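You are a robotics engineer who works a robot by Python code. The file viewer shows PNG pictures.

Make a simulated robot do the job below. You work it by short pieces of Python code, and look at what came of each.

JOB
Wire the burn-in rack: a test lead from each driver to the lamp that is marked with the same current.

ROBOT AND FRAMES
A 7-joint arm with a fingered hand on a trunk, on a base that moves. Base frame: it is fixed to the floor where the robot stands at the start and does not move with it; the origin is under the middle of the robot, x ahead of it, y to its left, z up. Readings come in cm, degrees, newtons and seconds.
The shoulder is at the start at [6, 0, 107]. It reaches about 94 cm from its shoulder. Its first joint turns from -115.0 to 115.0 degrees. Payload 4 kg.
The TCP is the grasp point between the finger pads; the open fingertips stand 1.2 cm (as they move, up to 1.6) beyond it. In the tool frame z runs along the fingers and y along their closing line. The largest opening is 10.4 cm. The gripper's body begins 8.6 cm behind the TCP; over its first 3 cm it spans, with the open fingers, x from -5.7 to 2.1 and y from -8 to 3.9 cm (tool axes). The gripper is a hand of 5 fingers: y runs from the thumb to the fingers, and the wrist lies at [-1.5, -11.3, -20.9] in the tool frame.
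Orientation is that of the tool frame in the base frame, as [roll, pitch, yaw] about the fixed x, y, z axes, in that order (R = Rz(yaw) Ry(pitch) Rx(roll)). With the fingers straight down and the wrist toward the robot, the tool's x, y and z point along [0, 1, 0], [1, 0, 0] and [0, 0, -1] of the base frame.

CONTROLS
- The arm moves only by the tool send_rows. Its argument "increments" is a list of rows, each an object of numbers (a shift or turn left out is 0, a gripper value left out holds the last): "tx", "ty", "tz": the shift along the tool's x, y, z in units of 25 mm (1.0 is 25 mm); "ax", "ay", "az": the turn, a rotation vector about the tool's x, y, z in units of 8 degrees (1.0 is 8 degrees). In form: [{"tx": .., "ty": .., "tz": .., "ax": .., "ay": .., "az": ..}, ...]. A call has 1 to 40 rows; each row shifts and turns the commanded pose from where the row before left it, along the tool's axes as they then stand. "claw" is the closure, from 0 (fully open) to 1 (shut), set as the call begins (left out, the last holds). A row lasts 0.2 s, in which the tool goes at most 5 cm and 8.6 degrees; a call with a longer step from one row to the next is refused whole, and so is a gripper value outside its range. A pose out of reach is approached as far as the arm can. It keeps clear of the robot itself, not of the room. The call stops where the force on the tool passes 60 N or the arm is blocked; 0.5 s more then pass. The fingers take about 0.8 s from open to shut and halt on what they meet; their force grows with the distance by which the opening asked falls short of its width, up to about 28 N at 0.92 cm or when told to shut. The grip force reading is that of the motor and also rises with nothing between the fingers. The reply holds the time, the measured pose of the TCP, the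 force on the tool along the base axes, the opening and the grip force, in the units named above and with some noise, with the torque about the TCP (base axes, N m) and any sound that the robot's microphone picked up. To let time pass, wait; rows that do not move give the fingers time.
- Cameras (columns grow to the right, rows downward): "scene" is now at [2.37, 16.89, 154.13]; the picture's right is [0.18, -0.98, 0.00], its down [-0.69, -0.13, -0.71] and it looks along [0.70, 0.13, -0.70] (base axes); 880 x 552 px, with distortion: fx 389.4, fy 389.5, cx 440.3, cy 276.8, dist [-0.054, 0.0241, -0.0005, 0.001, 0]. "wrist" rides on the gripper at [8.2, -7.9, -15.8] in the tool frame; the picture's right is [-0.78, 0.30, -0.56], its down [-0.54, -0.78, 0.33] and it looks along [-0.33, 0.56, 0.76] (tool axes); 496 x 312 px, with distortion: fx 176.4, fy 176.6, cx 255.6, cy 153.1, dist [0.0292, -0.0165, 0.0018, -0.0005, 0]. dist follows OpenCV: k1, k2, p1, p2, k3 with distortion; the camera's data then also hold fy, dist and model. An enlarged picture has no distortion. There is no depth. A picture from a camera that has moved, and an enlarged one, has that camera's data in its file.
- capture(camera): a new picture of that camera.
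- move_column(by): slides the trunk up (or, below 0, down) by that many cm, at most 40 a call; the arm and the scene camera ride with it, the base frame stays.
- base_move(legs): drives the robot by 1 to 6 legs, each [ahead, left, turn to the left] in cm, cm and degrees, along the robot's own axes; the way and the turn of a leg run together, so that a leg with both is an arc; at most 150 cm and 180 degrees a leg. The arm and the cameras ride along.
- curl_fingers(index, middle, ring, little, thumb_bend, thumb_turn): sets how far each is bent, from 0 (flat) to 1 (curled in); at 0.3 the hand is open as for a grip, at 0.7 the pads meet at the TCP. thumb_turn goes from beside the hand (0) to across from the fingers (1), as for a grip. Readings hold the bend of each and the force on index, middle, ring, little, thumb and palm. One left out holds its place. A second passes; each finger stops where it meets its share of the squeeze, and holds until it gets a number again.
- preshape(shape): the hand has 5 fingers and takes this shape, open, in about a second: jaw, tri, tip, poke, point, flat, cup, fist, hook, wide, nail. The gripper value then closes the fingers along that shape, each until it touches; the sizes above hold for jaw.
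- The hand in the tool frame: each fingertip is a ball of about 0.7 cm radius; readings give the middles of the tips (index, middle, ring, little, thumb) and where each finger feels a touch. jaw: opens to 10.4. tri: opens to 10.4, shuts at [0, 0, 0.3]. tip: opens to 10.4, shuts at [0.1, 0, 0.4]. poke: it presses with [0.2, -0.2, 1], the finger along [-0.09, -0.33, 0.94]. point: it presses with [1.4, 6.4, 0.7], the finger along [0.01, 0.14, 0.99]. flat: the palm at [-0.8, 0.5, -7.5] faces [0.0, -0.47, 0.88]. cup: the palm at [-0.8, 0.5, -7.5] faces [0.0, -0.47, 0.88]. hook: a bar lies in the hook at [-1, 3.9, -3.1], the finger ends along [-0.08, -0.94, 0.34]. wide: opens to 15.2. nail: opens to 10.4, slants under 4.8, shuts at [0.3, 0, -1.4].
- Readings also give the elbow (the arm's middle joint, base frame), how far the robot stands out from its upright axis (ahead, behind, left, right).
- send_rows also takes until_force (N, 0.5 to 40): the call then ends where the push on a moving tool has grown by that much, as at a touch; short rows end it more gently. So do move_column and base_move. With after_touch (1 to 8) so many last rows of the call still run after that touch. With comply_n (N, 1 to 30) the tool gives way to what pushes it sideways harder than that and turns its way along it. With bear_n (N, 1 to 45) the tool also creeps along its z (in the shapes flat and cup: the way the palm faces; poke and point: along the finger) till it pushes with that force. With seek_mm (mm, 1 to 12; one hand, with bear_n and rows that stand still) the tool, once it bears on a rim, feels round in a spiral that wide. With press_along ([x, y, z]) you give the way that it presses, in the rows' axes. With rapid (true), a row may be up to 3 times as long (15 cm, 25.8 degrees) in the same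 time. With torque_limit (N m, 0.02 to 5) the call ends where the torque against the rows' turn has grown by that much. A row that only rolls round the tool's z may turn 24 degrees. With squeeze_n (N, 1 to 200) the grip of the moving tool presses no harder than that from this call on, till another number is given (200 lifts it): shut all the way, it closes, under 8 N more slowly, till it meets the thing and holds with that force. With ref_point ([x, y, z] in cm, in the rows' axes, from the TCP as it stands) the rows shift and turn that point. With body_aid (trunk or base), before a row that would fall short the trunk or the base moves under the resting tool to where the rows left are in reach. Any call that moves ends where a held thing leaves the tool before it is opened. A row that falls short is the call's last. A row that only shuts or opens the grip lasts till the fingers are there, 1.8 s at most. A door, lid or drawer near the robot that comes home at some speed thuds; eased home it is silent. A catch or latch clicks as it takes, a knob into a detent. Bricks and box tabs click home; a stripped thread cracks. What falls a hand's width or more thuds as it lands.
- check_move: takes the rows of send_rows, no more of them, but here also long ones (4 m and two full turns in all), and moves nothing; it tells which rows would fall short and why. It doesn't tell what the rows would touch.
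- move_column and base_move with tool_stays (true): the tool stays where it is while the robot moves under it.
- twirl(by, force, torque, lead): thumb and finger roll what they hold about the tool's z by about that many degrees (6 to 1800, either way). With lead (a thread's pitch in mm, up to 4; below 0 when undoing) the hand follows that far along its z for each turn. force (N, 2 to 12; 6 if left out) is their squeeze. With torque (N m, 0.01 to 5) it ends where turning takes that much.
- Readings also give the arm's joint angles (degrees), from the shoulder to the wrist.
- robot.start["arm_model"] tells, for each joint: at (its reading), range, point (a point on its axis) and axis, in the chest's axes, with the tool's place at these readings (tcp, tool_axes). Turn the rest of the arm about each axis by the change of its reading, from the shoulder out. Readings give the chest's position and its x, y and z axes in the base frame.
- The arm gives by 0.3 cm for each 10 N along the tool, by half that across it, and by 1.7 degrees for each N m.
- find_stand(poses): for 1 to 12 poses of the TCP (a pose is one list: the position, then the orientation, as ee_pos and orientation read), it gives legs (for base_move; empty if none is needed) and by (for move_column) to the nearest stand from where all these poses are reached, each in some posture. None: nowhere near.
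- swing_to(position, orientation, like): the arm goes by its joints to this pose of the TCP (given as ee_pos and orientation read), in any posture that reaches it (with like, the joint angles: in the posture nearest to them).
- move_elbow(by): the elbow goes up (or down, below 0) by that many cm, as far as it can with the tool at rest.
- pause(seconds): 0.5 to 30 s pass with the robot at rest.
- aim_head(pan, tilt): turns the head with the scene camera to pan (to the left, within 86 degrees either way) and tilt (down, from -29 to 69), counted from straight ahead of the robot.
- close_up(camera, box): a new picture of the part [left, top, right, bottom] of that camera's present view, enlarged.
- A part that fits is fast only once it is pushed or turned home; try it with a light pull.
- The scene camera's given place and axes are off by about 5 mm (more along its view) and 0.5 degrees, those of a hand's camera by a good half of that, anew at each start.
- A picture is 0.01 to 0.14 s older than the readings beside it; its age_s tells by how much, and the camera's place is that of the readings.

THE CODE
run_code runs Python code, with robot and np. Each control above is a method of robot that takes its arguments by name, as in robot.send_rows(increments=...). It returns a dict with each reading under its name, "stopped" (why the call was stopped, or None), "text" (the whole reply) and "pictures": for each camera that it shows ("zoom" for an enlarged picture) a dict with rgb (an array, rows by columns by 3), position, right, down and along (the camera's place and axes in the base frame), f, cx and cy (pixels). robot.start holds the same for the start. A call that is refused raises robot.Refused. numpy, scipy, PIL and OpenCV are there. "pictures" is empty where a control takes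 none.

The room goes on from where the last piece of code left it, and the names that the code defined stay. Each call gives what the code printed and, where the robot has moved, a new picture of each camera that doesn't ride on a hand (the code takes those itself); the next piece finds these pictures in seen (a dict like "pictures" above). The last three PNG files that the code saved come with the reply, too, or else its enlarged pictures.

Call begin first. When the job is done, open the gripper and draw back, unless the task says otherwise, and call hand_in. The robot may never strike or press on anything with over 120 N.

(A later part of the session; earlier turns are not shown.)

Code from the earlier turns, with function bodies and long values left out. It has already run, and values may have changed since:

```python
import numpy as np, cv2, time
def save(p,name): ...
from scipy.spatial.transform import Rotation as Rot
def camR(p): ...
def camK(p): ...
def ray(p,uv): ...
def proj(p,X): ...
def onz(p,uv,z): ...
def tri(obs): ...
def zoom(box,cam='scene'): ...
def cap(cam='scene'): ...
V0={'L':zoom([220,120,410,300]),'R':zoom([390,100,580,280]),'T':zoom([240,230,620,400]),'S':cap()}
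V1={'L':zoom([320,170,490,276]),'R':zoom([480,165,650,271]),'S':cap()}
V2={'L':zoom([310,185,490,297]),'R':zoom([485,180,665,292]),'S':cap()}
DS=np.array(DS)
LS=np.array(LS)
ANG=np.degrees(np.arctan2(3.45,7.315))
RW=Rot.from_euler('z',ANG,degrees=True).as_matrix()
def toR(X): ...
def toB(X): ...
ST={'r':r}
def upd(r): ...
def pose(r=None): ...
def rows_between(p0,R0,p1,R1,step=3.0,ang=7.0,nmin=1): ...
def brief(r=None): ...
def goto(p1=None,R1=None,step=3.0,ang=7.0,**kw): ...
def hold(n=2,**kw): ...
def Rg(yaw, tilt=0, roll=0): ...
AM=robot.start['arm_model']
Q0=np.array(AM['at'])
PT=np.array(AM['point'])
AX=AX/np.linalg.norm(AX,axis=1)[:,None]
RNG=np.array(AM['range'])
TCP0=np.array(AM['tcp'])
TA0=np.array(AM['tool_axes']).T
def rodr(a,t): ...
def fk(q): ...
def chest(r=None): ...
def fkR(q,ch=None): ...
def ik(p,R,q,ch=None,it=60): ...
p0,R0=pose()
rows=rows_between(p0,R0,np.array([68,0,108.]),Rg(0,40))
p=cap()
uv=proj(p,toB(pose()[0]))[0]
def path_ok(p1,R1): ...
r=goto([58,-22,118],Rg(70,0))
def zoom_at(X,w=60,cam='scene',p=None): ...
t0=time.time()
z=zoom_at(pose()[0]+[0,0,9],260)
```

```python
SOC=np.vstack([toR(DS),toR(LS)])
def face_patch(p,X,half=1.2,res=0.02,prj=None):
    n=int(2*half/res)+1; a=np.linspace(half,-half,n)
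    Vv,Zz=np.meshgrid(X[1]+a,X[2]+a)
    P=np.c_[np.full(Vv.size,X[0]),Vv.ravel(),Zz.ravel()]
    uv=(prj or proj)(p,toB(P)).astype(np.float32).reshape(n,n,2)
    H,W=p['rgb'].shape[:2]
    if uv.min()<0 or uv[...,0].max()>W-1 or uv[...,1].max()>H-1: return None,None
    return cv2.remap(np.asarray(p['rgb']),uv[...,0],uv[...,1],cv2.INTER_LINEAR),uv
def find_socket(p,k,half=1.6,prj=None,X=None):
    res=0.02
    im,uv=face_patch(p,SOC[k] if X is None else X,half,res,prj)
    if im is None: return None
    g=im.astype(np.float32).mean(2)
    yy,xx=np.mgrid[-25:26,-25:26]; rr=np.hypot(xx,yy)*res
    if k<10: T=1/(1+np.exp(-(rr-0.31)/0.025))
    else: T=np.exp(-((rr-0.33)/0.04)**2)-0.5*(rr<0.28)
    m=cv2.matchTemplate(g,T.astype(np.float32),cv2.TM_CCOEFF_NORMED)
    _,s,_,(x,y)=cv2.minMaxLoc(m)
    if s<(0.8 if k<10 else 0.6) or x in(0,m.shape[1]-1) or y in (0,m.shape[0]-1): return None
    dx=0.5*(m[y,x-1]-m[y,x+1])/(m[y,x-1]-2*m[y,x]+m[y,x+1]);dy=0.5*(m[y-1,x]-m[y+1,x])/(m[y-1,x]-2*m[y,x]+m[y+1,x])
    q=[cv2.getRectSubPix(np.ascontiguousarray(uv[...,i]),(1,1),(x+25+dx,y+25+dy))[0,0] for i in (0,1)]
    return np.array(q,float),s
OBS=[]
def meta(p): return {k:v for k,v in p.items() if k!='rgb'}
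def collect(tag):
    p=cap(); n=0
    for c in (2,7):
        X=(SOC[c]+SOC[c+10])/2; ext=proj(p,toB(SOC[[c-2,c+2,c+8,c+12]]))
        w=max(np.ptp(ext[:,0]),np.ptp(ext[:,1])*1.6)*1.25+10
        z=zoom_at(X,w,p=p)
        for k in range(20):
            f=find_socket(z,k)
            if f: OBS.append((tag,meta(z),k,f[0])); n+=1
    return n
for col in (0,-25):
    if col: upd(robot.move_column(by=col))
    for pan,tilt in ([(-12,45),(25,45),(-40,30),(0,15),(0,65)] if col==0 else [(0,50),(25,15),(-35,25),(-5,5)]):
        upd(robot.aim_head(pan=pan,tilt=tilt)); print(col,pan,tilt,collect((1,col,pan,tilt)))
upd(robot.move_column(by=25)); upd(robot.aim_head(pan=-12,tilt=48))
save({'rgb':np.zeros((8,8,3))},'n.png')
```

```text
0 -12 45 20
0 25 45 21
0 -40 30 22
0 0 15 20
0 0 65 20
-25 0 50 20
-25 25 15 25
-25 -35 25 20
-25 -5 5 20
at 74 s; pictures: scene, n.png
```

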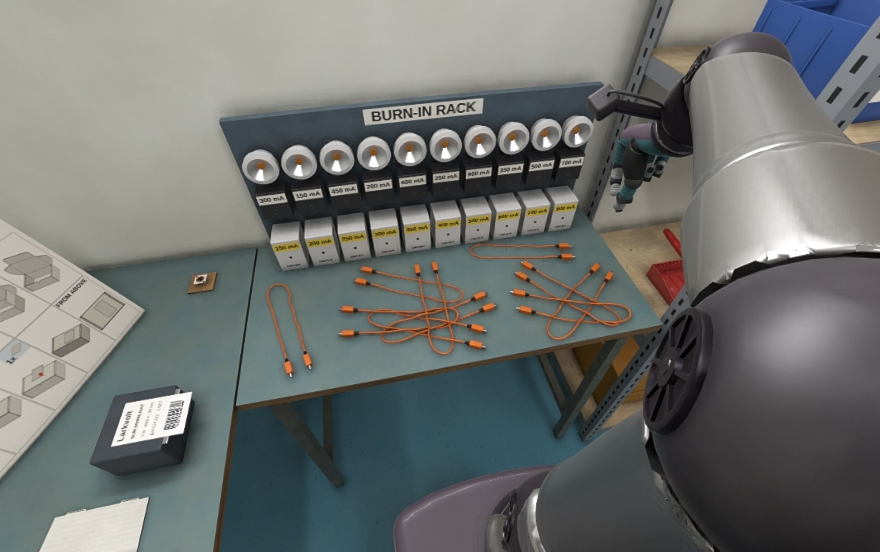

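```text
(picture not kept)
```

```python
from scipy.optimize import least_squares
for tag,Vs in (((0,'a'),V0),((0,'b'),V1),((0,'c'),V2)):
    for key in 'LR':
        for k in range(20):
            f=find_socket(Vs[key],k)
            if f: OBS.append((tag,meta(Vs[key]),k,f[0]))
def corr(p,c):
    R=camR(p); q=dict(p); q['position']=np.array(p['position'])+R@c[:3]
    R2=R@Rot.from_rotvec(np.radians(c[3:6])).as_matrix(); q['right'],q['down'],q['along']=R2.T
    return q
def grid(g):
    u0,v0,z0,a,pitch,du,dz=g; k=np.arange(20); s=(4.5-k%10)*pitch; up=k//10; a=np.radians(a)
    return np.c_[u0+du*up*np.cos(a)-s*np.sin(a),v0+du*up*np.sin(a)+s*np.cos(a),z0+dz*up]
def resid(x,obs):
    G=toB(grid(x[6:13])); out=[]
    for tag,p,k,uv in obs:
        q=corr(p,x[:6]); c=(G[k]-q['position'])@np.array([q['right'],q['down'],q['along']]).T
        out.append((np.array([(uv[0]-p['cx'])/p['f'],(uv[1]-p['cy'])/p['f']])-c[:2]/c[2])*c[2])
    return np.array(out)
x0=np.r_[np.zeros(6),91.7,-0.45,84.7,0,8.09,2.85,12.2]
sol=least_squares(lambda x:np.r_[resid(x,OBS).ravel(),x[:6]*0.05],x0,loss='soft_l1',f_scale=0.05)
print(sol.x); rs=resid(sol.x,OBS); print(rs.std(0))
print('sd',np.sqrt(np.diag(np.linalg.inv(sol.jac.T@sol.jac)))*rs.std())
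for t in dict.fromkeys(o[0] for o in OBS):
    m=np.array([o[0]==t for o in OBS]); print(t,m.sum(),rs[m].mean(0),rs[m].std(0))
save({'rgb':np.zeros((8,8,3))},'n.png')
```

```text
[ 0.07  0.23  0.73 -0.17 -0.21  0.02 91.11  0.07 84.46 -0.04  8.    2.99 11.99]
[0.01 0.01]
sd [0.   0.   0.   0.   0.   0.   0.01 0.   0.   0.   0.   0.   0.  ]
(1, 0, -12, 45) 20 [0.01 0.01] [0. 0.]
(1, 0, 25, 45) 21 [ 0. -0.] [0.   0.01]
(1, 0, -40, 30) 22 [-0. -0.] [0. 0.]
(1, 0, 0, 15) 20 [0.   0.01] [0. 0.]
(1, 0, 0, 65) 20 [0. 0.] [0. 0.]
(1, -25, 0, 50) 20 [-0.  0.] [0. 0.]
(1, -25, 25, 15) 25 [-0.01 -0.01] [0.01 0.01]
(1, -25, -35, 25) 20 [0. 0.] [0.   0.01]
(1, -25, -5, 5) 20 [0. 0.] [0. 0.]
(0, 'a') 26 [-0.01 -0.02] [0. 0.]
(0, 'b') 20 [0.01 0.  ] [0. 0.]
(0, 'c') 20 [0.01 0.  ] [0. 0.]
at 74 s; pictures: n.png
```

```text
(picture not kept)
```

```python
CS=sol.x[:6].copy(); SOC=grid(sol.x[6:13]); CW=np.zeros(6)
def fix(p,cam): 
    q=corr(p,CS if cam=='scene' else CW); q['cam']=cam; return q
def zoom(box,cam='scene'):
    return fix(robot.close_up(camera=cam,box=[int(round(x)) for x in box])['pictures']['zoom'],cam)
def cap(cam='scene'):
    return fix(robot.capture(camera=cam)['pictures'][cam],cam)
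print(toR(tri([(fix(V1['L'],'scene'),(117,499)),(fix(V2['L'],'scene'),(63,521))])[0]),toR(tri([(fix(V1['S'],'scene'),(289,379)),(fix(V2['S'],'scene'),(232,407))])[0]))
ZT=80.0
def ortho(ps,u0,u1,v0,v1,res,z):
    us=np.arange(u1,u0,-res);vs=np.arange(v1,v0,-res)
    Vv,Uu=np.meshgrid(vs,us);P=toB(np.c_[Uu.ravel(),Vv.ravel(),np.full(Uu.size,z)])
    out=np.zeros(Uu.shape+(3,),np.uint8)
    for p in ps:
        if 'dist' in p: uv=proj(p,P)
        else:
            c=(P-p['position'])@camR(p); uv=c[:,:2]/c[:,2:]*p['f']+[p['cx'],p['cy']]
        uv=uv.astype(np.float32).reshape(Uu.shape+(2,));H,W=p['rgb'].shape[:2]
        m=(uv[...,0]>=0)&(uv[...,0]<=W-1)&(uv[...,1]>=0)&(uv[...,1]<=H-1)
        im=cv2.remap(np.asarray(p['rgb']),uv[...,0],uv[...,1],cv2.INTER_LINEAR); out[m]=im[m]
    return out
def annotate(im,u1,v1,res,tick=5):
    im=im.copy();H,W=im.shape[:2]
    for v in np.arange(np.floor(v1/tick)*tick,v1-W*res,-tick):
        x=int(round((v1-v)/res)); cv2.line(im,(x,H-8),(x,H),(255,255,255),1); cv2.putText(im,f'{v:.0f}',(x-8,H-11),0,0.38,(255,255,0),1,cv2.LINE_AA)
        for u in np.arange(np.floor(u1/tick)*tick,u1-H*res,-tick): cv2.circle(im,(x,int(round((u1-u)/res))),1,(255,255,255),-1)
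    for u in np.arange(np.floor(u1/tick)*tick,u1-H*res,-tick):
        y=int(round((u1-u)/res)); cv2.putText(im,f'{u:.0f}',(2,y+4),0,0.38,(255,255,0),1,cv2.LINE_AA)
    return im
def box_of(p,P,m=4):
    uv=proj(p,toB(P)); H,W=p['rgb'].shape[:2]
    return [max(0,uv[:,0].min()-m),max(0,uv[:,1].min()-m),min(W,uv[:,0].max()+m),min(H,uv[:,1].max()+m)]
def tablemap(u0=54,u1=96,v0=-48,v1=48,res=0.07,n=3,z=None,name='map.png'):
    z=z or ZT+0.6; p=cap(); ps=[p]; e=np.linspace(v0,v1,n+1)
    for a,b in zip(e[:-1],e[1:]):
        ps.append(zoom(box_of(p,[[u,v,z] for u in (u0,u1) for v in (a,b)])))
    im=ortho(ps,u0,u1,v0,v1,res,z); ST['map']=(im,u1,v1,res,ps)
    if name: save({'rgb':annotate(im,u1,v1,res)},name)
    return ps
ps=tablemap()
```

```text
[91.21 39.37 80.21] [55.96 46.32 80.01]
at 74 s; pictures: map.png
```

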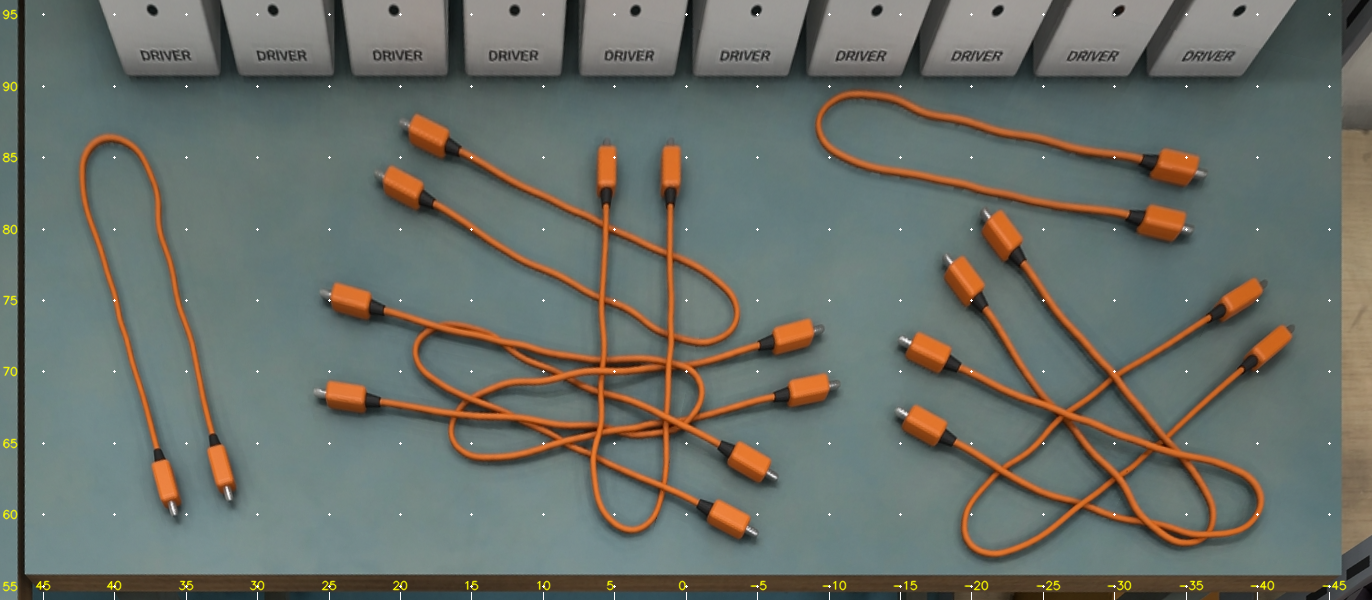

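```python
def pr(p,P):   # rack-frame points to pixels of an undistorted picture
    c=(toB(P)-p['position'])@np.array([p['right'],p['down'],p['along']]).T
    return c[...,:2]/c[...,2:]*p['f']+[p['cx'],p['cy']]
def orange(im):
    f=cv2.GaussianBlur(np.asarray(im).astype(np.float32),(0,0),0.8)
    return ((f[...,0]-f[...,2])>0.42*(f[...,0]+18))&(f[...,0]>1.35*f[...,1])
def fib(n):
    i=np.arange(n)+.5; ph=np.arccos(1-2*i/n); th=np.pi*(1+5**.5)*i
    return np.c_[np.cos(th)*np.sin(ph),np.sin(th)*np.sin(ph),np.cos(ph)]
DIM=np.array([2.6,1.3,1.3,0.25])
CORN=np.array([[a,b,c] for a in(-1,1) for b in(-1,1) for c in(-1,1)],float)
def body_sd(p,C,R,pts,dim=None):
    dim=DIM if dim is None else dim
    P=C+(CORN*(dim[:3]/2-dim[3]))@R.T
    d=np.linalg.norm(toB(C)-p['position']); vd=(toB(C)-p['position'])/d
    # virtual camera looking at the plug, units cm at the plug
    e1=np.cross(vd,[0.01,0.02,1]);e1/=np.linalg.norm(e1);e2=np.cross(vd,e1);M=np.array([e1,e2,vd]).T
    a=(toB(P)-p['position'])@M; a=a[:,:2]/a[:,2:]*d
    b=pts@M; b=b[:,:2]/b[:,2:]*d
    h=a[cv2.convexHull(a.astype(np.float32),returnPoints=False)[:,0]]
    A=h;B=np.roll(h,-1,0);E=B-A
    w=b[:,None]-A[None];t=np.clip((w*E).sum(2)/np.maximum((E*E).sum(1),1e-12),0,1)
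    dist=np.linalg.norm(w-t[...,None]*E,axis=2).min(1)
    cr=E[None,:,0]*w[...,1]-E[None,:,1]*w[...,0]
    ins=(cr>=0).all(1)|(cr<=0).all(1)
    return np.where(ins,-dist,dist)-dim[3]
def body_contour(p,C,rad=2.2,npts=160):
    d=np.linalg.norm(toB(C)-p['position']); s=p['f']/((toB(C)-p['position'])@p['along'])
    m=orange(p['rgb']).astype(np.uint8); k=max(3,int(0.5*s)|1)
    m=cv2.morphologyEx(m,cv2.MORPH_CLOSE,cv2.getStructuringElement(cv2.MORPH_ELLIPSE,(3,3)))
    m=cv2.morphologyEx(m,cv2.MORPH_OPEN,cv2.getStructuringElement(cv2.MORPH_ELLIPSE,(k,k)))
    n,lab,st,cen=cv2.connectedComponentsWithStats(m); uv=pr(p,C)
    ids=[i for i in range(1,n) if np.linalg.norm(cen[i]-uv)<rad*s]
    if not ids: return None
    i=min(ids,key=lambda i:np.linalg.norm(cen[i]-uv))
    c=max(cv2.findContours((lab==i).astype(np.uint8),cv2.RETR_EXTERNAL,cv2.CHAIN_APPROX_NONE)[0],key=len)[:,0].astype(float)
    c=c[np.linspace(0,len(c)-1,min(npts,len(c))).astype(int)]
    return ray(p,c)
def Rp(yaw,pitch=0,roll=0): return Rot.from_euler('xyz',[roll,-pitch,yaw],degrees=True).as_matrix()
PL={'A1':(63.3,32.5,-165),'A2':(62,36.4,-165),'B1':(86.5,18,60),'B2':(83,20,60),'C1':(84.3,1,0),'C2':(84.3,5.5,0),'D1':(75,23.5,75),'D2':(68,23.8,85),
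'E1':(72.5,-7.5,-78),'E2':(68.8,-8.7,-78),'F1':(63.5,-4.3,-120),'F2':(59.6,-3,-120),'G1':(84.3,-34.3,-100),'G2':(80.3,-33.3,-100),'H1':(79.5,-22,35),'H2':(76.5,-19.5,35),
'I1':(71.3,-17,62),'I2':(66.3,-16.7,62),'J1':(75,-39,-50),'J2':(71.8,-41,-50)}
p=cap(); data=[]
for L in 'ABCDEFGHIJ':
    c=(np.array(PL[L+'1'])+PL[L+'2'])/2; z=zoom_at(np.array([c[0],c[1],80.6]),90,p=p)
    for j in '12':
        g=PL[L+j]; data.append((L+j,z,body_contour(z,np.array([g[0],g[1],80.6]))))
def res_all(x):
    return np.concatenate([body_sd(z,np.array([x[4+3*i],x[5+3*i],ZT+x[2]/2]),Rp(x[6+3*i]),c,x[:4]) for i,(n,z,c) in enumerate(data)])
s2=least_squares(res_all,np.r_[DIM,np.array([PL[n] for n,_,_ in data]).ravel()],loss='soft_l1',f_scale=0.03,max_nfev=30)
print(s2.x[:4],res_all(s2.x).std())
for i,(n,z,c) in enumerate(data): print(n,s2.x[4+3*i:7+3*i],end='; ')
def draw_plug(p,C,R,im=None,col=(0,255,0)):
    im=np.array(p['rgb']).copy() if im is None else im
    P=C+(CORN*(DIM[:3]/2-DIM[3]*0.3))@R.T; uv=pr(p,P)
    for i in range(8):
        for j in range(i):
            if np.abs(CORN[i]-CORN[j]).sum()==2: cv2.line(im,tuple(np.round(uv[i]*16).astype(int)),tuple(np.round(uv[j]*16).astype(int)),col,1,cv2.LINE_AA,4)
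    for s in (DIM[0]/2+PIN,-DIM[0]/2-1.0):
        cv2.circle(im,tuple(np.round(pr(p,C+R[:,0]*s)*16).astype(int)),40,(255,0,255),-1,cv2.LINE_AA,4)
    return im
PIN=0.8; DIM=s2.x[:4].copy()
i=6; im=draw_plug(data[i][1],np.r_[s2.x[4+3*i:6+3*i],ZT+DIM[2]/2],Rp(s2.x[6+3*i])); save({'rgb':im},'a.png')
```

```text
[2.68 1.26 1.23 0.25] 0.07655293345741308
A1 [  63.24   32.54 -164.82]; A2 [  62.16   36.38 -164.77]; B1 [86.43 17.99 64.15]; B2 [82.83 19.77 62.38]; C1 [84.46  1.04 -1.13]; C2 [84.48  5.53 -0.99]; D1 [74.87 23.42 74.43]; D2 [68.17 23.77 81.51]; E1 [ 72.4   -7.44 -75.22]; E2 [ 68.65  -8.52 -78.93]; F1 [  63.62   -4.41 -120.2 ]; F2 [  59.62   -2.96 -117.99]; G1 [  84.23  -34.21 -103.47]; G2 [  80.35  -33.29 -103.57]; H1 [ 79.49 -22.09  37.3 ]; H2 [ 76.3  -19.45  37.27]; I1 [ 71.28 -16.96  64.65]; I2 [ 66.19 -16.68  61.5 ]; J1 [ 75.02 -38.68 -57.79]; J2 [ 71.66 -40.73 -50.3 ];
at 74 s; pictures: a.png
```

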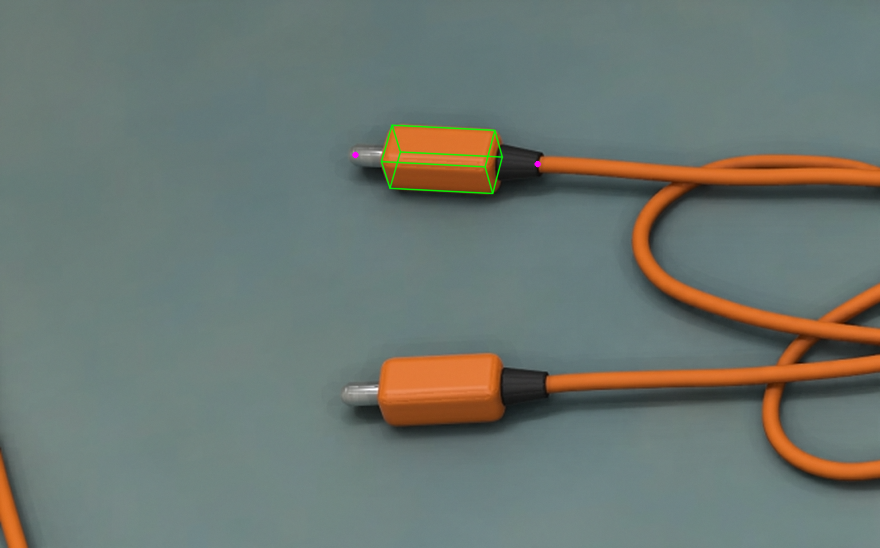

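```python
for i,(n,z,c) in enumerate(data):
    rr=body_sd(z,np.r_[s2.x[4+3*i:6+3*i],ZT+DIM[2]/2],Rp(s2.x[6+3*i]),c); print(n,round(rr.std(),3),end='; ')
def G(kind,th=40): return Rg(0,th) if kind=='n' else Rg(180,-th)
def turn_to(p1,R1,via=None,**kw):
    if via is not None: goto((pose()[0]+np.array(p1))/2,via,**kw)
    return goto(p1,R1,**kw)
print(path_ok([76,0,98],G('m')))
r=goto([76,0,98],G('m')); print(r['joint angles'],r['elbow'],brief())
z=zoom_at(pose()[0]+[-3,-3,4],170); save(z,'a.png'); save(cap('wrist'),'w.png')
```

```text
A1 0.053; A2 0.065; B1 0.05; B2 0.054; C1 0.116; C2 0.12; D1 0.038; D2 0.023; E1 0.053; E2 0.048; F1 0.019; F2 0.02; G1 0.036; G2 0.039; H1 0.035; H2 0.036; I1 0.025; I2 0.024; J1 0.14; J2 0.154; every row is in reach
fingertips at the last pose, as now bent (base frame): [[68.2, 34.0, 97.7], [66.8, 31.1, 102.2], [67.6, 31.1, 103.9], [68.1, 31.3, 105.1], [69.8, 30.8, 97.8]]
[17.6, 28.9, 3.3, 100.4, 68.5, 48.1, -167.1] [35.94, 11.11, 137.51] p=[76.07 -0.13 98.02] F=[1.12 0.03 0.5 ] gap=1.75 gf=0.1 ff=[0.0, 0.0, 0.0, 0.0, 0.0, 0.1] stop=None
at 78 s; pictures: scene, a.png, w.png
```

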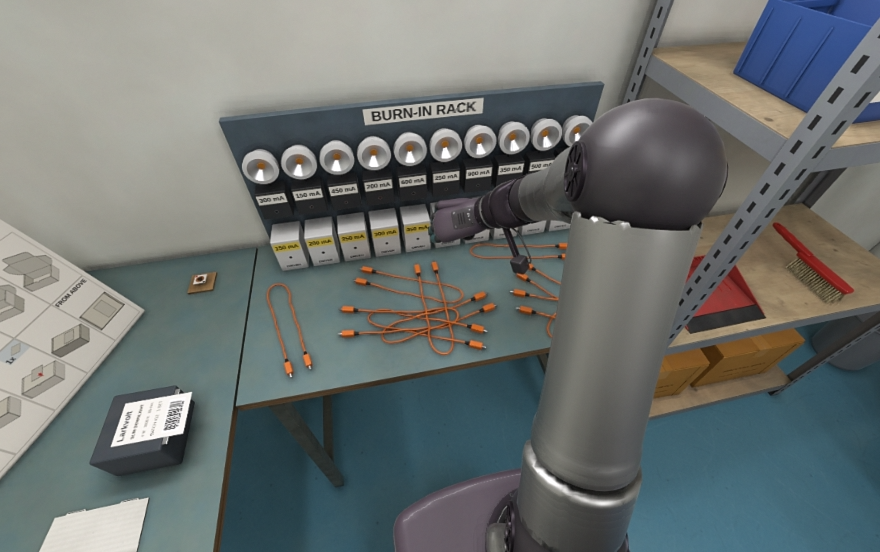

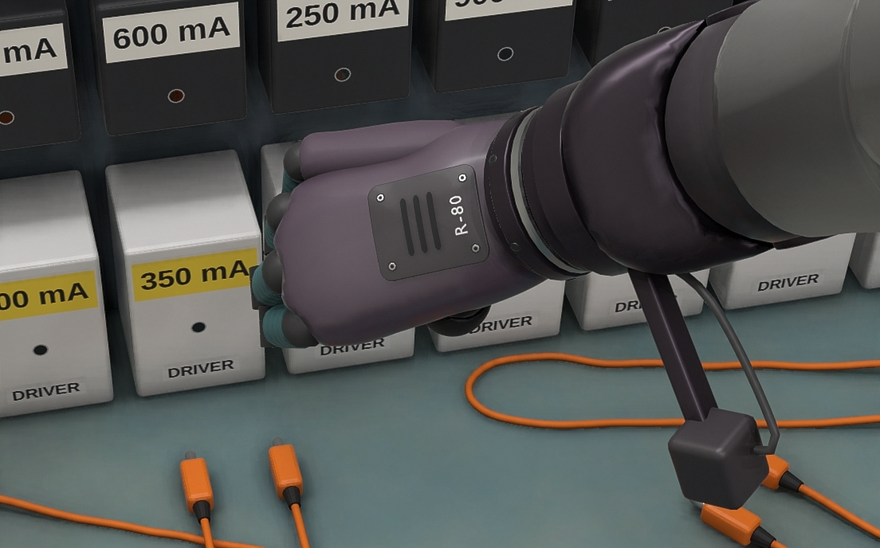

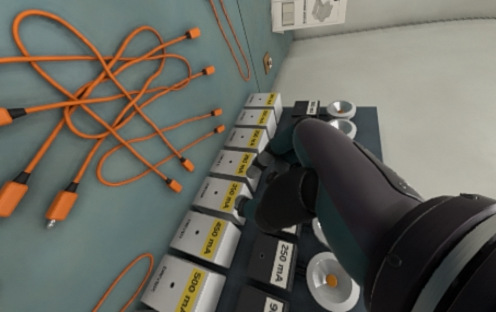

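```python
r=goto([72,-3,102],Rg(90,0)); print(r['joint angles'])
print(path_ok([78,0,96],Rg(0,40,50)))
r=goto([78,0,96],Rg(0,40,50)); print(r['joint angles'],r['elbow'],brief())
z=zoom_at(pose()[0]+[-3,-3,4],170); save(z,'a.png'); save(cap('wrist'),'w.png')
```

```text
[-20.1, 17.9, -31.7, 104.1, 31.5, 26.6, -30.9]
every row is in reach
fingertips at the last pose, as now bent (base frame): [[71.1, 32.6, 94.5], [67.9, 29.9, 98.2], [66.1, 29.6, 98.2], [64.8, 29.3, 98.1], [69.9, 34.7, 97.3]]
[-27.6, 34.8, -43.5, 104.0, 66.3, 33.2, 61.2] [30.98, 24.92, 135.17] p=[77.87  0.2  95.99] F=[1.01 0.96 0.1 ] gap=1.75 gf=0.0 ff=[0.1, 0.1, 0.0, 0.1, 0.1, 0.0] stop=None
at 85 s; pictures: scene, a.png, w.png
```

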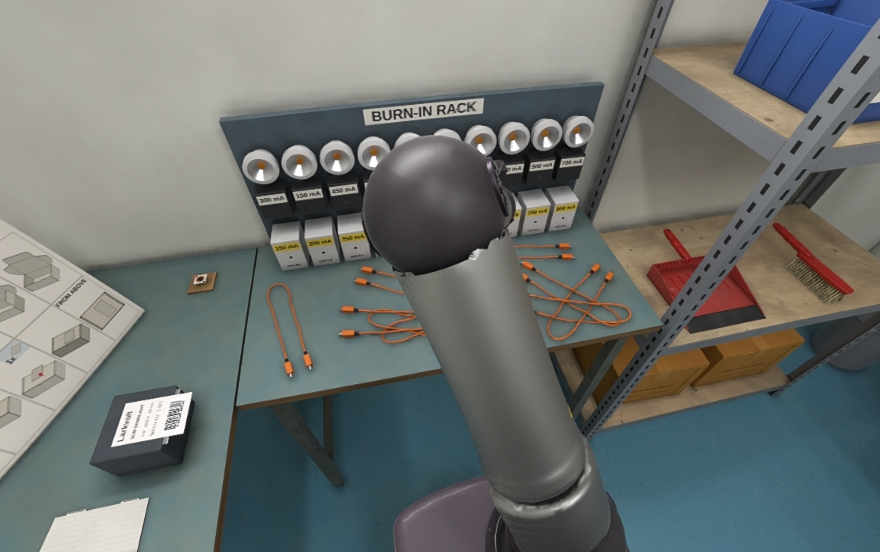

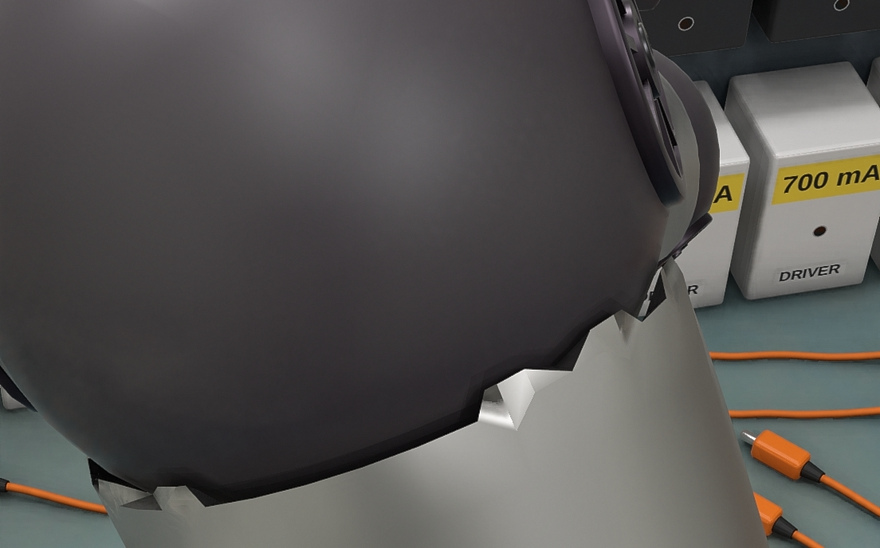

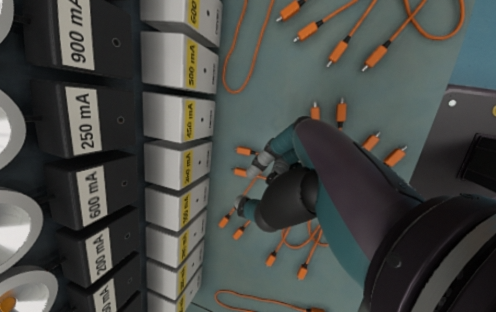

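```python
def segd(a,b,c,d):
    t=np.linspace(0,1,25)[:,None]; P=a+(b-a)*t; e=d-c
    s=np.clip((P-c)@e/(e@e),0,1)[:,None]; return np.linalg.norm(P-(c+s*e),axis=1).min()
def headcam(ch=None):
    c,C=ch or chest(); return c+C@np.array([3,15.5,47.5])
def wristpt(p,R): return p+R@np.array([-1.5,-11.3,-20.9])
def postures(p,R,ch=None,n=40,seed=0):
    rng=np.random.default_rng(seed); out=[]; p=np.array(p,float)
    for i in range(n):
        q0=np.array([rng.uniform(-30,90),rng.uniform(10,70),rng.uniform(-60,90),100,rng.uniform(-150,150),rng.uniform(-80,80),rng.uniform(-150,150)])
        q,e=ik(p,R,q0,ch)
        if e>1e-3: continue
        _,_,pts=fkR(q,ch); el=pts[3]; w=wristpt(p,R); h=headcam(ch)
        vis=min(segd(pts[1],el,h,p)-7,segd(el,w,h,p)-6)
        out.append((q,np.minimum(q-RNG[:,0],RNG[:,1]-q).min(),vis,el))
    return out
def path_joint(q0,q1,n=12): return np.array([fkR(np.array(q0)+(np.array(q1)-q0)*t)[0] for t in np.linspace(0,1,n)])
def swing(p,R,q=None):
    kw={} if q is None else {'like':[float(x) for x in q]}
    return upd(robot.swing_to(position=toB(p).tolist(),orientation=Rot.from_matrix(RW@R).as_euler('xyz',degrees=True).tolist(),**kw))
for o in sorted(postures([76,0,98],Rg(0,40,50)),key=lambda o:-o[3][1]):
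    if o[1]>15: print(np.round(o[0]),round(o[1]),round(o[2],1),np.round(o[3]))
save({'rgb':np.zeros((8,8,3))},'n.png')
```

```text
[-49.  55. -81. 107.  89.  60.  55.] 45 -5.8 [ 40.  22. 127.]
[-40.  37. -61. 107.  73.  41.  59.] 45 -5.6 [ 37.  14. 134.]
[-24.  27. -37. 107.  54.  30.  69.] 45 -2.7 [ 36.   7. 138.]
[-18.  25. -29. 107.  48.  27.  73.] 43 -0.6 [ 36.   5. 138.]
[ -11.   24.  -21.  107. -138.  -25. -102.] 26 1.1 [ 35.   3. 139.]
[-11.  24. -21. 107.  41.  25.  78.] 42 1.2 [ 35.   3. 139.]
[ -5.  23. -13. 107.  35.  23.  84.] 41 2.8 [ 35.   1. 139.]
[ -2.  23. -10. 107.  32.  23.  86.] 41 3.1 [ 35.   1. 139.]
[ -1.  23.  -9. 107.  31.  22.  87.] 41 3.1 [ 35.   0. 139.]
[  0.  23.  -7. 107.  29.  22.  88.] 41 3.1 [ 35.  -0. 139.]
[  8.  23.   3. 107.  20.  21.  96.] 41 3.1 [ 35.  -2. 139.]
[ 13.  23.   9. 107.  13.  20. 101.] 41 3.1 [ 35.  -3. 139.]
[ 16.  23.  11. 107.  10.  20. 104.] 41 3.1 [ 34.  -4. 139.]
[ 16.  23.  12. 107.   9.  20. 104.] 41 3.1 [ 34.  -4. 139.]
[ 21.  24.  18. 107.   2.  20. 110.] 42 3.1 [ 34.  -5. 139.]
[ 25.  24.  23. 107.  -4.  20. 115.] 42 3.1 [ 34.  -6. 138.]
[ 28.  25.  27. 107.  -9.  20. 120.] 43 3.1 [ 34.  -7. 138.]
[ 34.  27.  34. 107. -19.  21. 128.] 44 3.1 [ 34.  -9. 138.]
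[ 36.  27.  37. 107. -23.  21. 131.] 41 3.1 [ 34.  -9. 138.]
[ 41.  29.  44. 107. 148. -23. -42.] 16 3.1 [ 34. -11. 137.]
[ 46.  32.  50. 107. -41.  25. 145.] 27 3.1 [ 34. -13. 136.]
[ 49.  34.  55. 107. 133. -27. -30.] 31 3.1 [ 34. -15. 136.]
[ 49.  34.  55. 107. 133. -27. -30.] 31 3.1 [ 34. -15. 136.]
[ 57.  44.  70. 107. 115. -36. -18.] 45 3.1 [ 34. -20. 132.]
[ 59.  48.  74. 107. 109. -40. -16.] 45 3.1 [ 35. -22. 130.]
[ 54. 101. 116. 107.  67. -93. -18.] 22 3.1 [ 41. -28. 100.]
[ 62.  70.  92. 107.  90. -62. -11.] 45 3.1 [ 37. -29. 119.]
at 85 s; pictures: n.png
```

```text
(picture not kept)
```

```python
r=swing([74,0,100],Rg(0,40,50),[16,23,11,107,10,20,104]); print(r['joint angles'],brief())
z=zoom_at(pose()[0]+[-3,-3,4],170); save(z,'a.png')
WOBS=[]
def wcollect(tag):
    p=cap('wrist'); n=0; raw=lambda z: corr(z,np.zeros(6))
    uv=proj(p,toB(SOC)); dirs=toB(SOC)-p['position']; dist=np.linalg.norm(dirs,axis=1)
    ok=[k for k in range(20) if 25<uv[k,0]<470 and 20<uv[k,1]<292 and dirs[k]@p['along']>0.5*dist[k] and dist[k]<48]
    done=set()
    for k in ok:
        if k in done: continue
        z=zoom_at(SOC[k],150,'wrist',p)
        for j in ok:
            f=find_socket(z,j,1.2) if j not in done else None
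            if f: WOBS.append((tag,meta(z),j,f[0])); done.add(j); n+=1
    return n
print(wcollect(0))
for i,(pp,RR) in enumerate([([76,0,92],Rg(0,65,60)),([76,-5,92],Rg(35,65,20)),([74,5,96],Rg(60,40,-20))]):
    print(path_ok(pp,RR)[:40]); r=goto(pp,RR); hold(2); print(r['joint angles'],wcollect(i+1))
save(cap('wrist'),'w.png')
```

```text
[14.8, 18.4, 9.7, 109.8, 12.9, 22.3, 101.3] p=[74.08  0.05 99.84] F=[0.22 0.23 0.4 ] gap=1.75 gf=0.1 ff=[0.1, 0.1, 0.0, 0.0, 0.0, 0.0] stop=None
0
every row is in reach
fingertips at the 
[21.4, 33.9, 22.9, 119.6, 23.1, -20.0, 109.2] 1
every row is in reach
fingertips at the 
[32.4, 38.2, 18.9, 119.0, -20.9, -31.9, 89.7] 0
every row is in reach
fingertips at the 
[2.5, 27.7, 3.6, 126.1, -2.8, -42.1, 40.2] 10
at 95 s; pictures: scene, a.png, w.png
```

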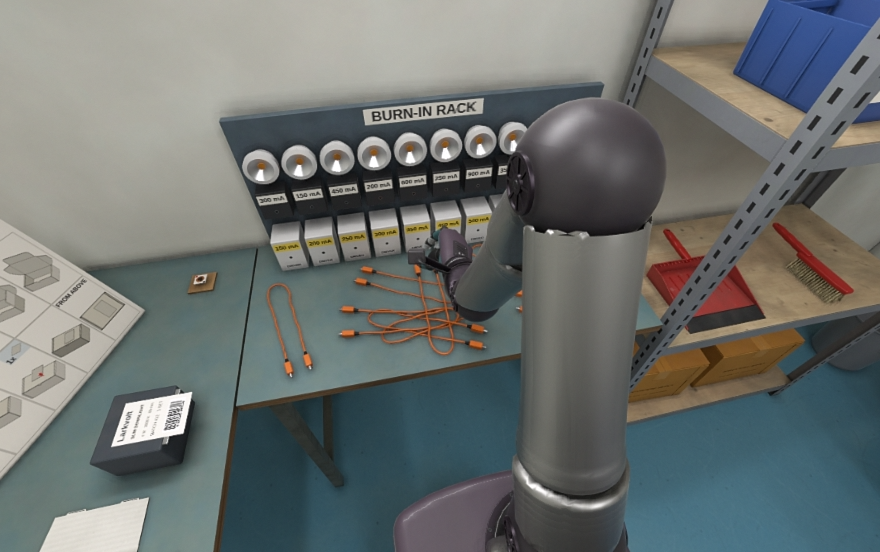

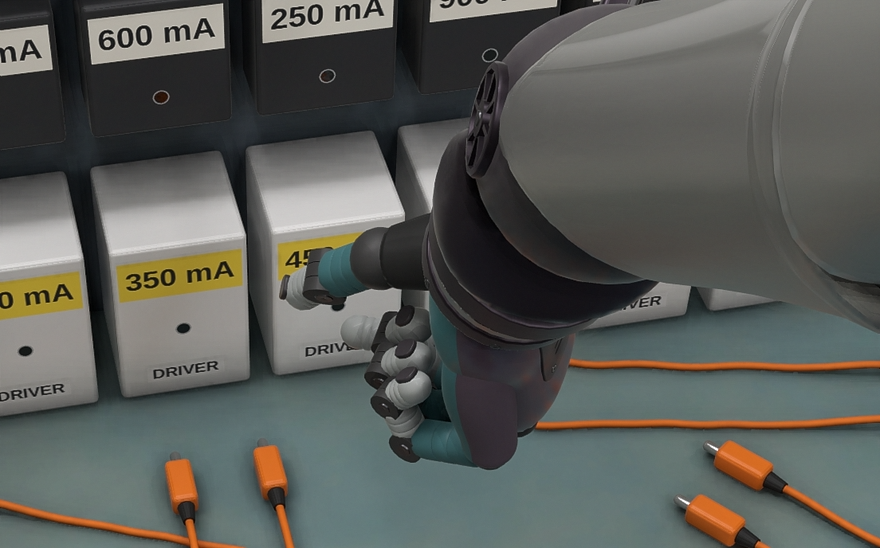

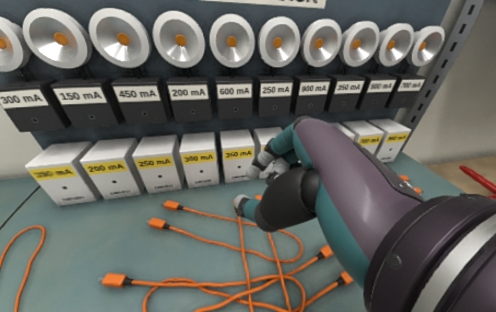

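```python
for i,(pp,RR) in enumerate([([80,-10,94],Rg(70,30,-20)),([80,-14,92],Rg(85,5,-15)),([80,10,92],Rg(45,35,0)),([78,12,93],Rg(20,55,-10))]):
    t=path_ok(pp,RR)
    if not t.startswith('every'): print(t); continue
    r=goto(pp,RR); hold(2); print(r['joint angles'],wcollect(i+4))
xs=sol.x[6:13]
s3=least_squares(lambda c:np.r_[resid(np.r_[c,xs],WOBS).ravel(),c*0.02],np.zeros(6),loss='soft_l1',f_scale=0.05)
print(s3.x); rs=resid(np.r_[s3.x,xs],WOBS)
for t in dict.fromkeys(o[0] for o in WOBS):
    m=np.array([o[0]==t for o in WOBS]); print(t,m.sum(),rs[m].mean(0),rs[m].std(0))
s4=least_squares(lambda c:np.r_[resid(np.r_[c[:6],xs+np.r_[c[6:],0,0,0,0]],WOBS).ravel(),c*0.02],np.zeros(9),loss='soft_l1',f_scale=0.05); print(s4.x)
save(cap('wrist'),'w.png')
```

```text
[24.6, 37.1, 4.3, 106.0, -48.0, -32.3, 59.2] 8
[23.0, 37.4, 2.9, 99.2, -67.4, -16.4, 58.2] 3
[-35.6, 39.1, -30.2, 105.7, 13.0, -6.8, 62.6] 0
[-76.8, 73.4, -68.6, 110.2, 57.4, -5.5, 81.7] 6
[ 0.53  0.35  0.66  0.15 -0.29  0.18]
1 1 [-0.18 -0.12] [0. 0.]
3 10 [-0.    0.03] [0.02 0.02]
4 8 [ 0.04 -0.07] [0.02 0.01]
5 3 [-0.03  0.2 ] [0.03 0.  ]
7 6 [-0.02 -0.  ] [0.04 0.05]
[ 0.54  0.23  0.84 -0.05 -0.11  0.26  0.12 -0.18 -0.1 ]
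at 105 s; pictures: scene, w.png
```

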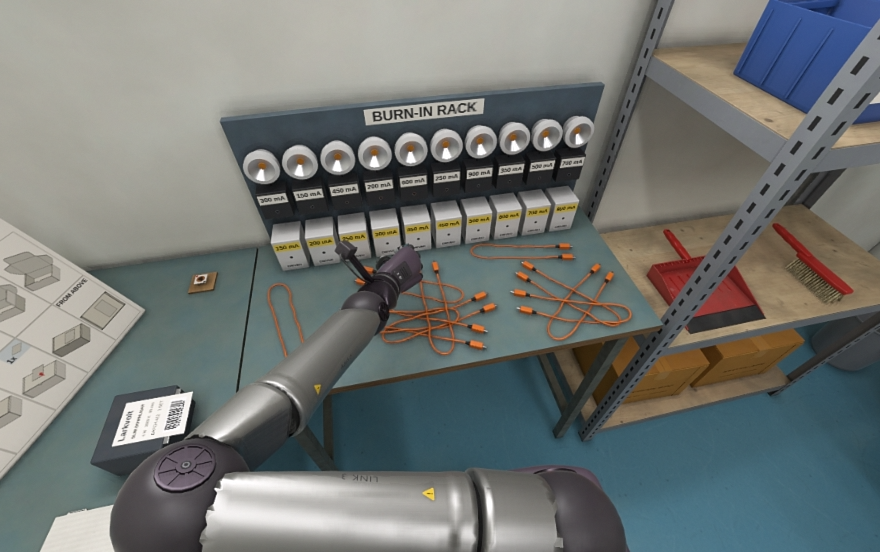

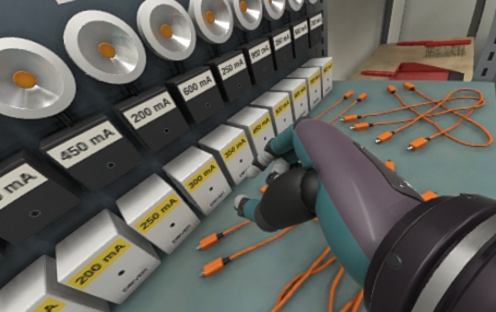

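```python
CW=s3.x.copy()
HS=np.array([[0,0,0.3,1.0],[0,2.5,-3,1.3],[0,-3,-3,1.3],[-1,3,-5,1.5],[-3.8,2.5,-5.5,1.5],[-3.6,-0.5,-6,1.3],[-1.7,-1,-9.5,4],[-1.5,-5,-13,4.2],[-1.5,-8,-16.5,4.5],[-1.5,-11.3,-20.9,5.5],[8.6,-8.6,-16.8,2.8],[4,-9,-17,1.5]])
def spheres(q,ch=None):
    p,R,pts=fkR(q,ch); w=wristpt(p,R); el=pts[3]
    S=[np.c_[p+HS[:,:3]@R.T,HS[:,3]]]
    S.append(np.c_[w+(el-w)*np.linspace(0.2,1,5)[:,None],np.linspace(5,7.5,5)])
    S.append(np.c_[pts[1]+(el-pts[1])*np.linspace(0.3,0.8,3)[:,None],[7,7,7]])
    return np.vstack(S)
BOXES=np.array([[56,-46,0,110,46.3,80],[91.1,-40,80,110,40,89.9],[94,-42,80,110,42,113],[97.5,-43,80,110,43,122],[-60,46.3,0,110,130,80],[40,50,80,64,72,88],[30,72,80,110,130,115],[55,-150,0,110,-49,220],[101,-150,0,130,150,250]],float)
def clearance(S):
    d=np.maximum(np.maximum(BOXES[None,:,:3]-S[:,None,:3],S[:,None,:3]-BOXES[None,:,3:]),0)
    return (np.linalg.norm(d,axis=2)-S[:,3:]).min(1)
def ikpos(p,q,R=None,wr=0.0,it=25):
    c,C=chest(); pc=C.T@(p-c); q=np.array(q,float)
    for k in range(it):
        pp,RR,pts,axs=fk(q); e=(pc-pp)/30
        J=np.cross(axs,pp-pts).T/30
        if np.linalg.norm(e)<1e-3: break
        W=np.diag([1,1,1,1,.15,.15,.15])
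        dq=W@J.T@np.linalg.solve(J@W@J.T+1e-3*np.eye(3),e); m=np.abs(dq).max()
        if m>0.3:dq*=0.3/m
        q=np.clip(q+np.degrees(dq),RNG[:,0]+3,RNG[:,1]-3)
    return q
def qnow(): return np.array(ST['r']['joint angles'],float)
def pcost(q,p,R,ch=None,wv=1.0):
    _,_,pts=fkR(q,ch); el=pts[3]; w=wristpt(p,R); h=headcam(ch)
    vis=min(segd(pts[1],el,h,p)-7.5,segd(el,w,h,p)-6.5); mar=np.minimum(q-RNG[:,0],RNG[:,1]-q).min()
    cl=clearance(spheres(q,ch))[12:].min()
    return max(0,32-mar)*4+max(0,35-abs(q[5]))*4+max(0,3-vis)*10*wv+max(0,10-cl)*15+max(0,-q[0]-15)*1.0+max(0,q[1]-85)*2
def choose(p,R,q0=None,wd=0.12,wv=1.0,n=40):
    q0=qnow() if q0 is None else q0; p=np.array(p,float)
    c=[o[0] for o in postures(p,R,n=n)]; q,e=ik(p,R,q0)
    if e<1e-3:c.append(q)
    if not c: raise Exception('no posture')
    sc=[pcost(q,p,R,wv=wv)+wd*np.abs(q-q0)@[1.5,1,1.5,1,1,1,1] for q in c]
    return c[int(np.argmin(sc))]
def plan(p,R,q1=None,arc=0,back=0,maxd=45,**kw):
    q0=qnow(); p=np.array(p,float); p0=pose()[0]
    q1=choose(p,R,**kw) if q1 is None else ik(p,R,q1)[0]
    n=int(max(1,np.ceil(np.abs(q1-q0).max()/maxd),2 if (arc or back) else 1)); W=[]
    for i in range(1,n):
        t=i/n; b=np.sin(np.pi*t)**0.7
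        W.append(ikpos(p0+(p-p0)*t+b*np.array([-back,0,arc]),q0+(q1-q0)*t))
    W.append(q1); Q=[q0]+W; cl=[];zs=[]
    for a,b in zip(Q[:-1],Q[1:]):
        for t in np.linspace(0.15,1,6):
            S=spheres(a+(b-a)*t); cl.append(clearance(S).min()); zs.append((S[:,2]-S[:,3]).min())
    return W,min(cl),min(zs)
def fly(p,R,q1=None,mincl=2.5,verbose=True,**kw):
    W,cl,zm=plan(p,R,q1,**kw)
    if verbose: print('fly',len(W),'clear %.1f low %.1f'%(cl,zm),np.round(W[-1]))
    if cl<mincl: raise Exception('path too close')
    for i,q in enumerate(W):
        pp,RR=(np.array(p,float),R) if i==len(W)-1 else fkR(q)[:2]
        r=swing(pp,RR,q)
        if r['stopped']: raise Exception('swing stopped: '+str(r['stopped']))
    return r
def settle(p,R,tol=0.06,n=2):
    for i in range(n):
        p0,R0=pose()
        if np.linalg.norm(p0-p)<tol and np.degrees(Rot.from_matrix(R0.T@R).magnitude())<0.3: break
        goto(p,R)
    return ST['r']
PINCH=np.array([0.05,-0.1,0.3])
def grasp_pose(pl,th=40,back=0.1,zc=80.8):
    R=Rg(pl[2],th); c=np.array([pl[0],pl[1],zc])-back*Rp(pl[2])[:,0]
    return c-R@PINCH,R
r=goto(pose()[0]+[-6,0,8]); print(r['joint angles'])
r=fly([62,-20,112],Rg(70,0),[27,-4,-9,98,13,50,-22]); print(r['joint angles'],brief())
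```

```text
[-91.1, 65.9, -82.0, 120.9, 54.6, 1.7, 77.3]
fly 3 clear 18.9 low 98.9 [ 25.   1.  -6. 103.  11.  40. -17.]
[0.7, 1.1, -30.4, 103.5, 11.2, 39.4, -17.1] p=[ 62.03 -20.02 112.04] F=[-0.22 -0.23  0.5 ] gap=1.75 gf=0.0 ff=[0.0, 0.1, 0.1, 0.0, 0.0, 0.0] stop=None
at 115 s; pictures: scene
```

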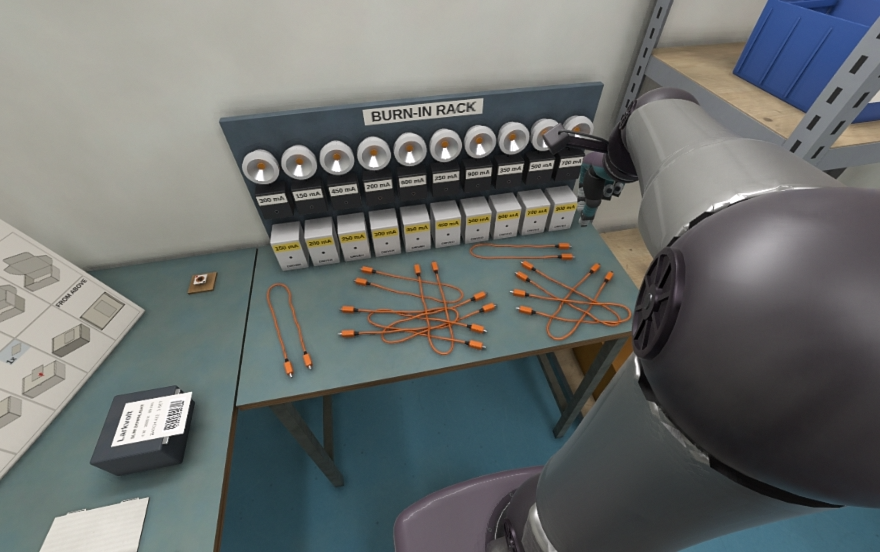

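```python
def basepose(r=None):
    r=r or ST['r']; x,y,h=r['robot x, y, heading']; b=toR([x,y,0]); return np.array([b[0],b[1],h-ANG])
def base_to(u,v,h=0,**kw):
    b=basepose(); d=Rot.from_euler('z',-b[2],degrees=True).apply([u-b[0],v-b[1],0]); legs=[]
    if np.hypot(*d[:2])>0.8: legs.append([float(d[0]),float(d[1]),0])
    if abs(h-b[2])>1.5: legs.append([0,0,float(h-b[2])])
    if legs:
        r=upd(robot.base_move(legs=legs,**kw))
        if r['stopped']: print('BASE',r['stopped'])
    return basepose()
def col_to(z,**kw):
    d=z-ST['r']['chest position'][2]
    if abs(d)>0.8: upd(robot.move_column(by=float(d),**kw))
def mkch(u,v,h,z): return np.array([u,v,z],float),Rot.from_euler('z',h,degrees=True).as_matrix()
def best(p,R,ch,wv=1):
    c=postures(p,R,ch,n=24)
    if not c: return None
    o=min(c,key=lambda o:pcost(o[0],np.array(p,float),R,ch,wv)); return np.round(o[0]),round(pcost(o[0],np.array(p,float),R,ch,wv)),round(o[2])
for z in (100,112,124):
    ch=mkch(22,0,0,z); print('z',z)
    for nm,(pp,RR) in {'pickC':grasp_pose((84.5,5.5,0)),'pick70':grasp_pose((70,5,70)),'pick-80':grasp_pose((70,-8,-80)),'pick180':grasp_pose((63,10,-165)),'ins':([88,4,84.5],Rg(0,40,0)),'insr':([88,4,84.5],Rg(0,40,45)),'lamp':([91,4,96.5],Rg(0,40,45))}.items():
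        print('  ',nm,best(pp,RR,ch,0))
save({'rgb':np.zeros((8,8,3))},'n.png')
```

```text
z 100
   pickC (array([ -9.,  47.,  18., 100.,  92., -60.,  10.]), 0, -4)
   pick70 (array([  13.,   31.,    2.,  134.,  141.,   40., -115.]), 57, 7)
   pick-80 (array([  -1.,   53.,   13.,   85.,  -39.,   92., -146.]), 36, -3)
   pick180 (array([ 21.,  60.,  38.,  82.,   3.,  84., -80.]), 4, 12)
   ins (array([ 19.,  60.,  56.,  93.,  73., -83.,  -2.]), 0, -5)
   insr (array([ 46.,  70.,  77.,  99.,  82., -56.,  -4.]), 0, 0)
   lamp (array([ 44.,  65.,  90.,  87.,  93., -68., -16.]), 0, 2)
z 112
   pickC (array([  9.,  74.,  42.,  94.,  64., -79.,  17.]), 0, -5)
   pick70 (array([  9.,  57.,  -2., 127., -30., -57.,  54.]), 28, 6)
   pick-80 (array([   0.,   69.,   15.,   80.,  -44.,   85., -139.]), 8, -3)
   pick180 (array([   2.,   69.,    8.,   77.,   23.,   79., -101.]), 0, 6)
   ins (array([ 13.,  72.,  46.,  90.,  65., -78.,   8.]), 0, -6)
   insr (array([ 38.,  72.,  57.,  97.,  70., -40.,  10.]), 0, -1)
   lamp (array([ 43.,  72.,  77.,  92.,  83., -57.,  -8.]), 0, 1)
z 124
   pickC (array([ -9.,  83.,  16.,  82.,  73., -61.,  30.]), 0, -3)
   pick70 (array([ 30.,  82.,  15., 113., -30., -54.,  28.]), 0, 8)
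   pick-80 (array([  0.,  87.,  16.,  67., 130., -82.,  44.]), 3, -3)
   pick180 (array([  -1.,   86.,    3.,   64.,   26.,   77., -106.]), 3, 5)
   ins (array([  0.,  82.,  27.,  79.,  67., -66.,  19.]), 0, -5)
   insr (array([ 44., 104.,  69.,  89.,  46., -52.,   2.]), 38, -1)
   lamp (array([ 36.,  75.,  59.,  91.,  74., -42.,   4.]), 0, 0)
at 115 s; pictures: n.png
```

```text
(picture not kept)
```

```python
PL={n:s2.x[4+3*i:7+3*i].copy() for i,(n,z,c) in enumerate(data)}
col_to(118); print(base_to(23,0)); upd(robot.aim_head(pan=-8,tilt=58))
hold(3,claw=0.74)
gp,gR=grasp_pose(PL['C2'])
r=fly(gp+[-2,0,8],gR,[0,75,28,88,66,-66,22]); print(r['joint angles'],brief())
r=goto(gp+[0,0,2.0],gR,step=1.5); r=settle(gp+[0,0,2.0],gR); print(r['joint angles'],brief(),r['fingertips'])
def tips(r=None):
    r=r or ST['r']; p,R=pose(r); return p+np.array(r['fingertips'])[[0,4]]@R.T
def mark(p,P,im=None,col=(0,255,255),rad=None):
    im=np.array(p['rgb']).copy() if im is None else im
    for X in np.atleast_2d(P):
        uv=pr(p,X); d=(toB(X)-p['position'])@p['along']
        cv2.circle(im,tuple(np.round(uv*16).astype(int)),int(16*(rad*p['f']/d if rad else 2)),col,1,cv2.LINE_AA,4)
    return im
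z=zoom_at(gp+[0,0,1],90,'wrist'); im=draw_plug(z,np.r_[PL['C2'][:2],80.62],Rp(PL['C2'][2])); im=mark(z,tips(),im,rad=0.7); save({'rgb':im},'w.png')
```

```text
[23.06  0.34  0.15]
fly 3 clear 7.0 low 87.8 [  2.  64.  32. 101.  74. -73.  24.]
[0.9, 63.8, 30.9, 101.1, 74.4, -71.8, 24.0] p=[82.22  5.55 88.97] F=[ 0.34  0.72 -0.8 ] gap=2.31 gf=0.1 ff=[0.0, 0.1, 0.0, 0.0, 0.0, 0.0] stop=None
[-1.1, 73.1, 27.8, 92.5, 71.0, -69.9, 25.6] p=[84.28  5.44 83.17] F=[-0.09  0.04 -0.5 ] gap=2.31 gf=0.1 ff=[0.0, 0.0, 0.0, 0.0, 0.0, 0.1] stop=None [[0.12, 2.03, 0.39], [-0.87, -0.31, -4.7], [-2.51, -0.64, -5.46], [-3.67, -0.78, -6.12], [0.0, -2.13, 0.3]]
at 129 s; pictures: scene, w.png
```

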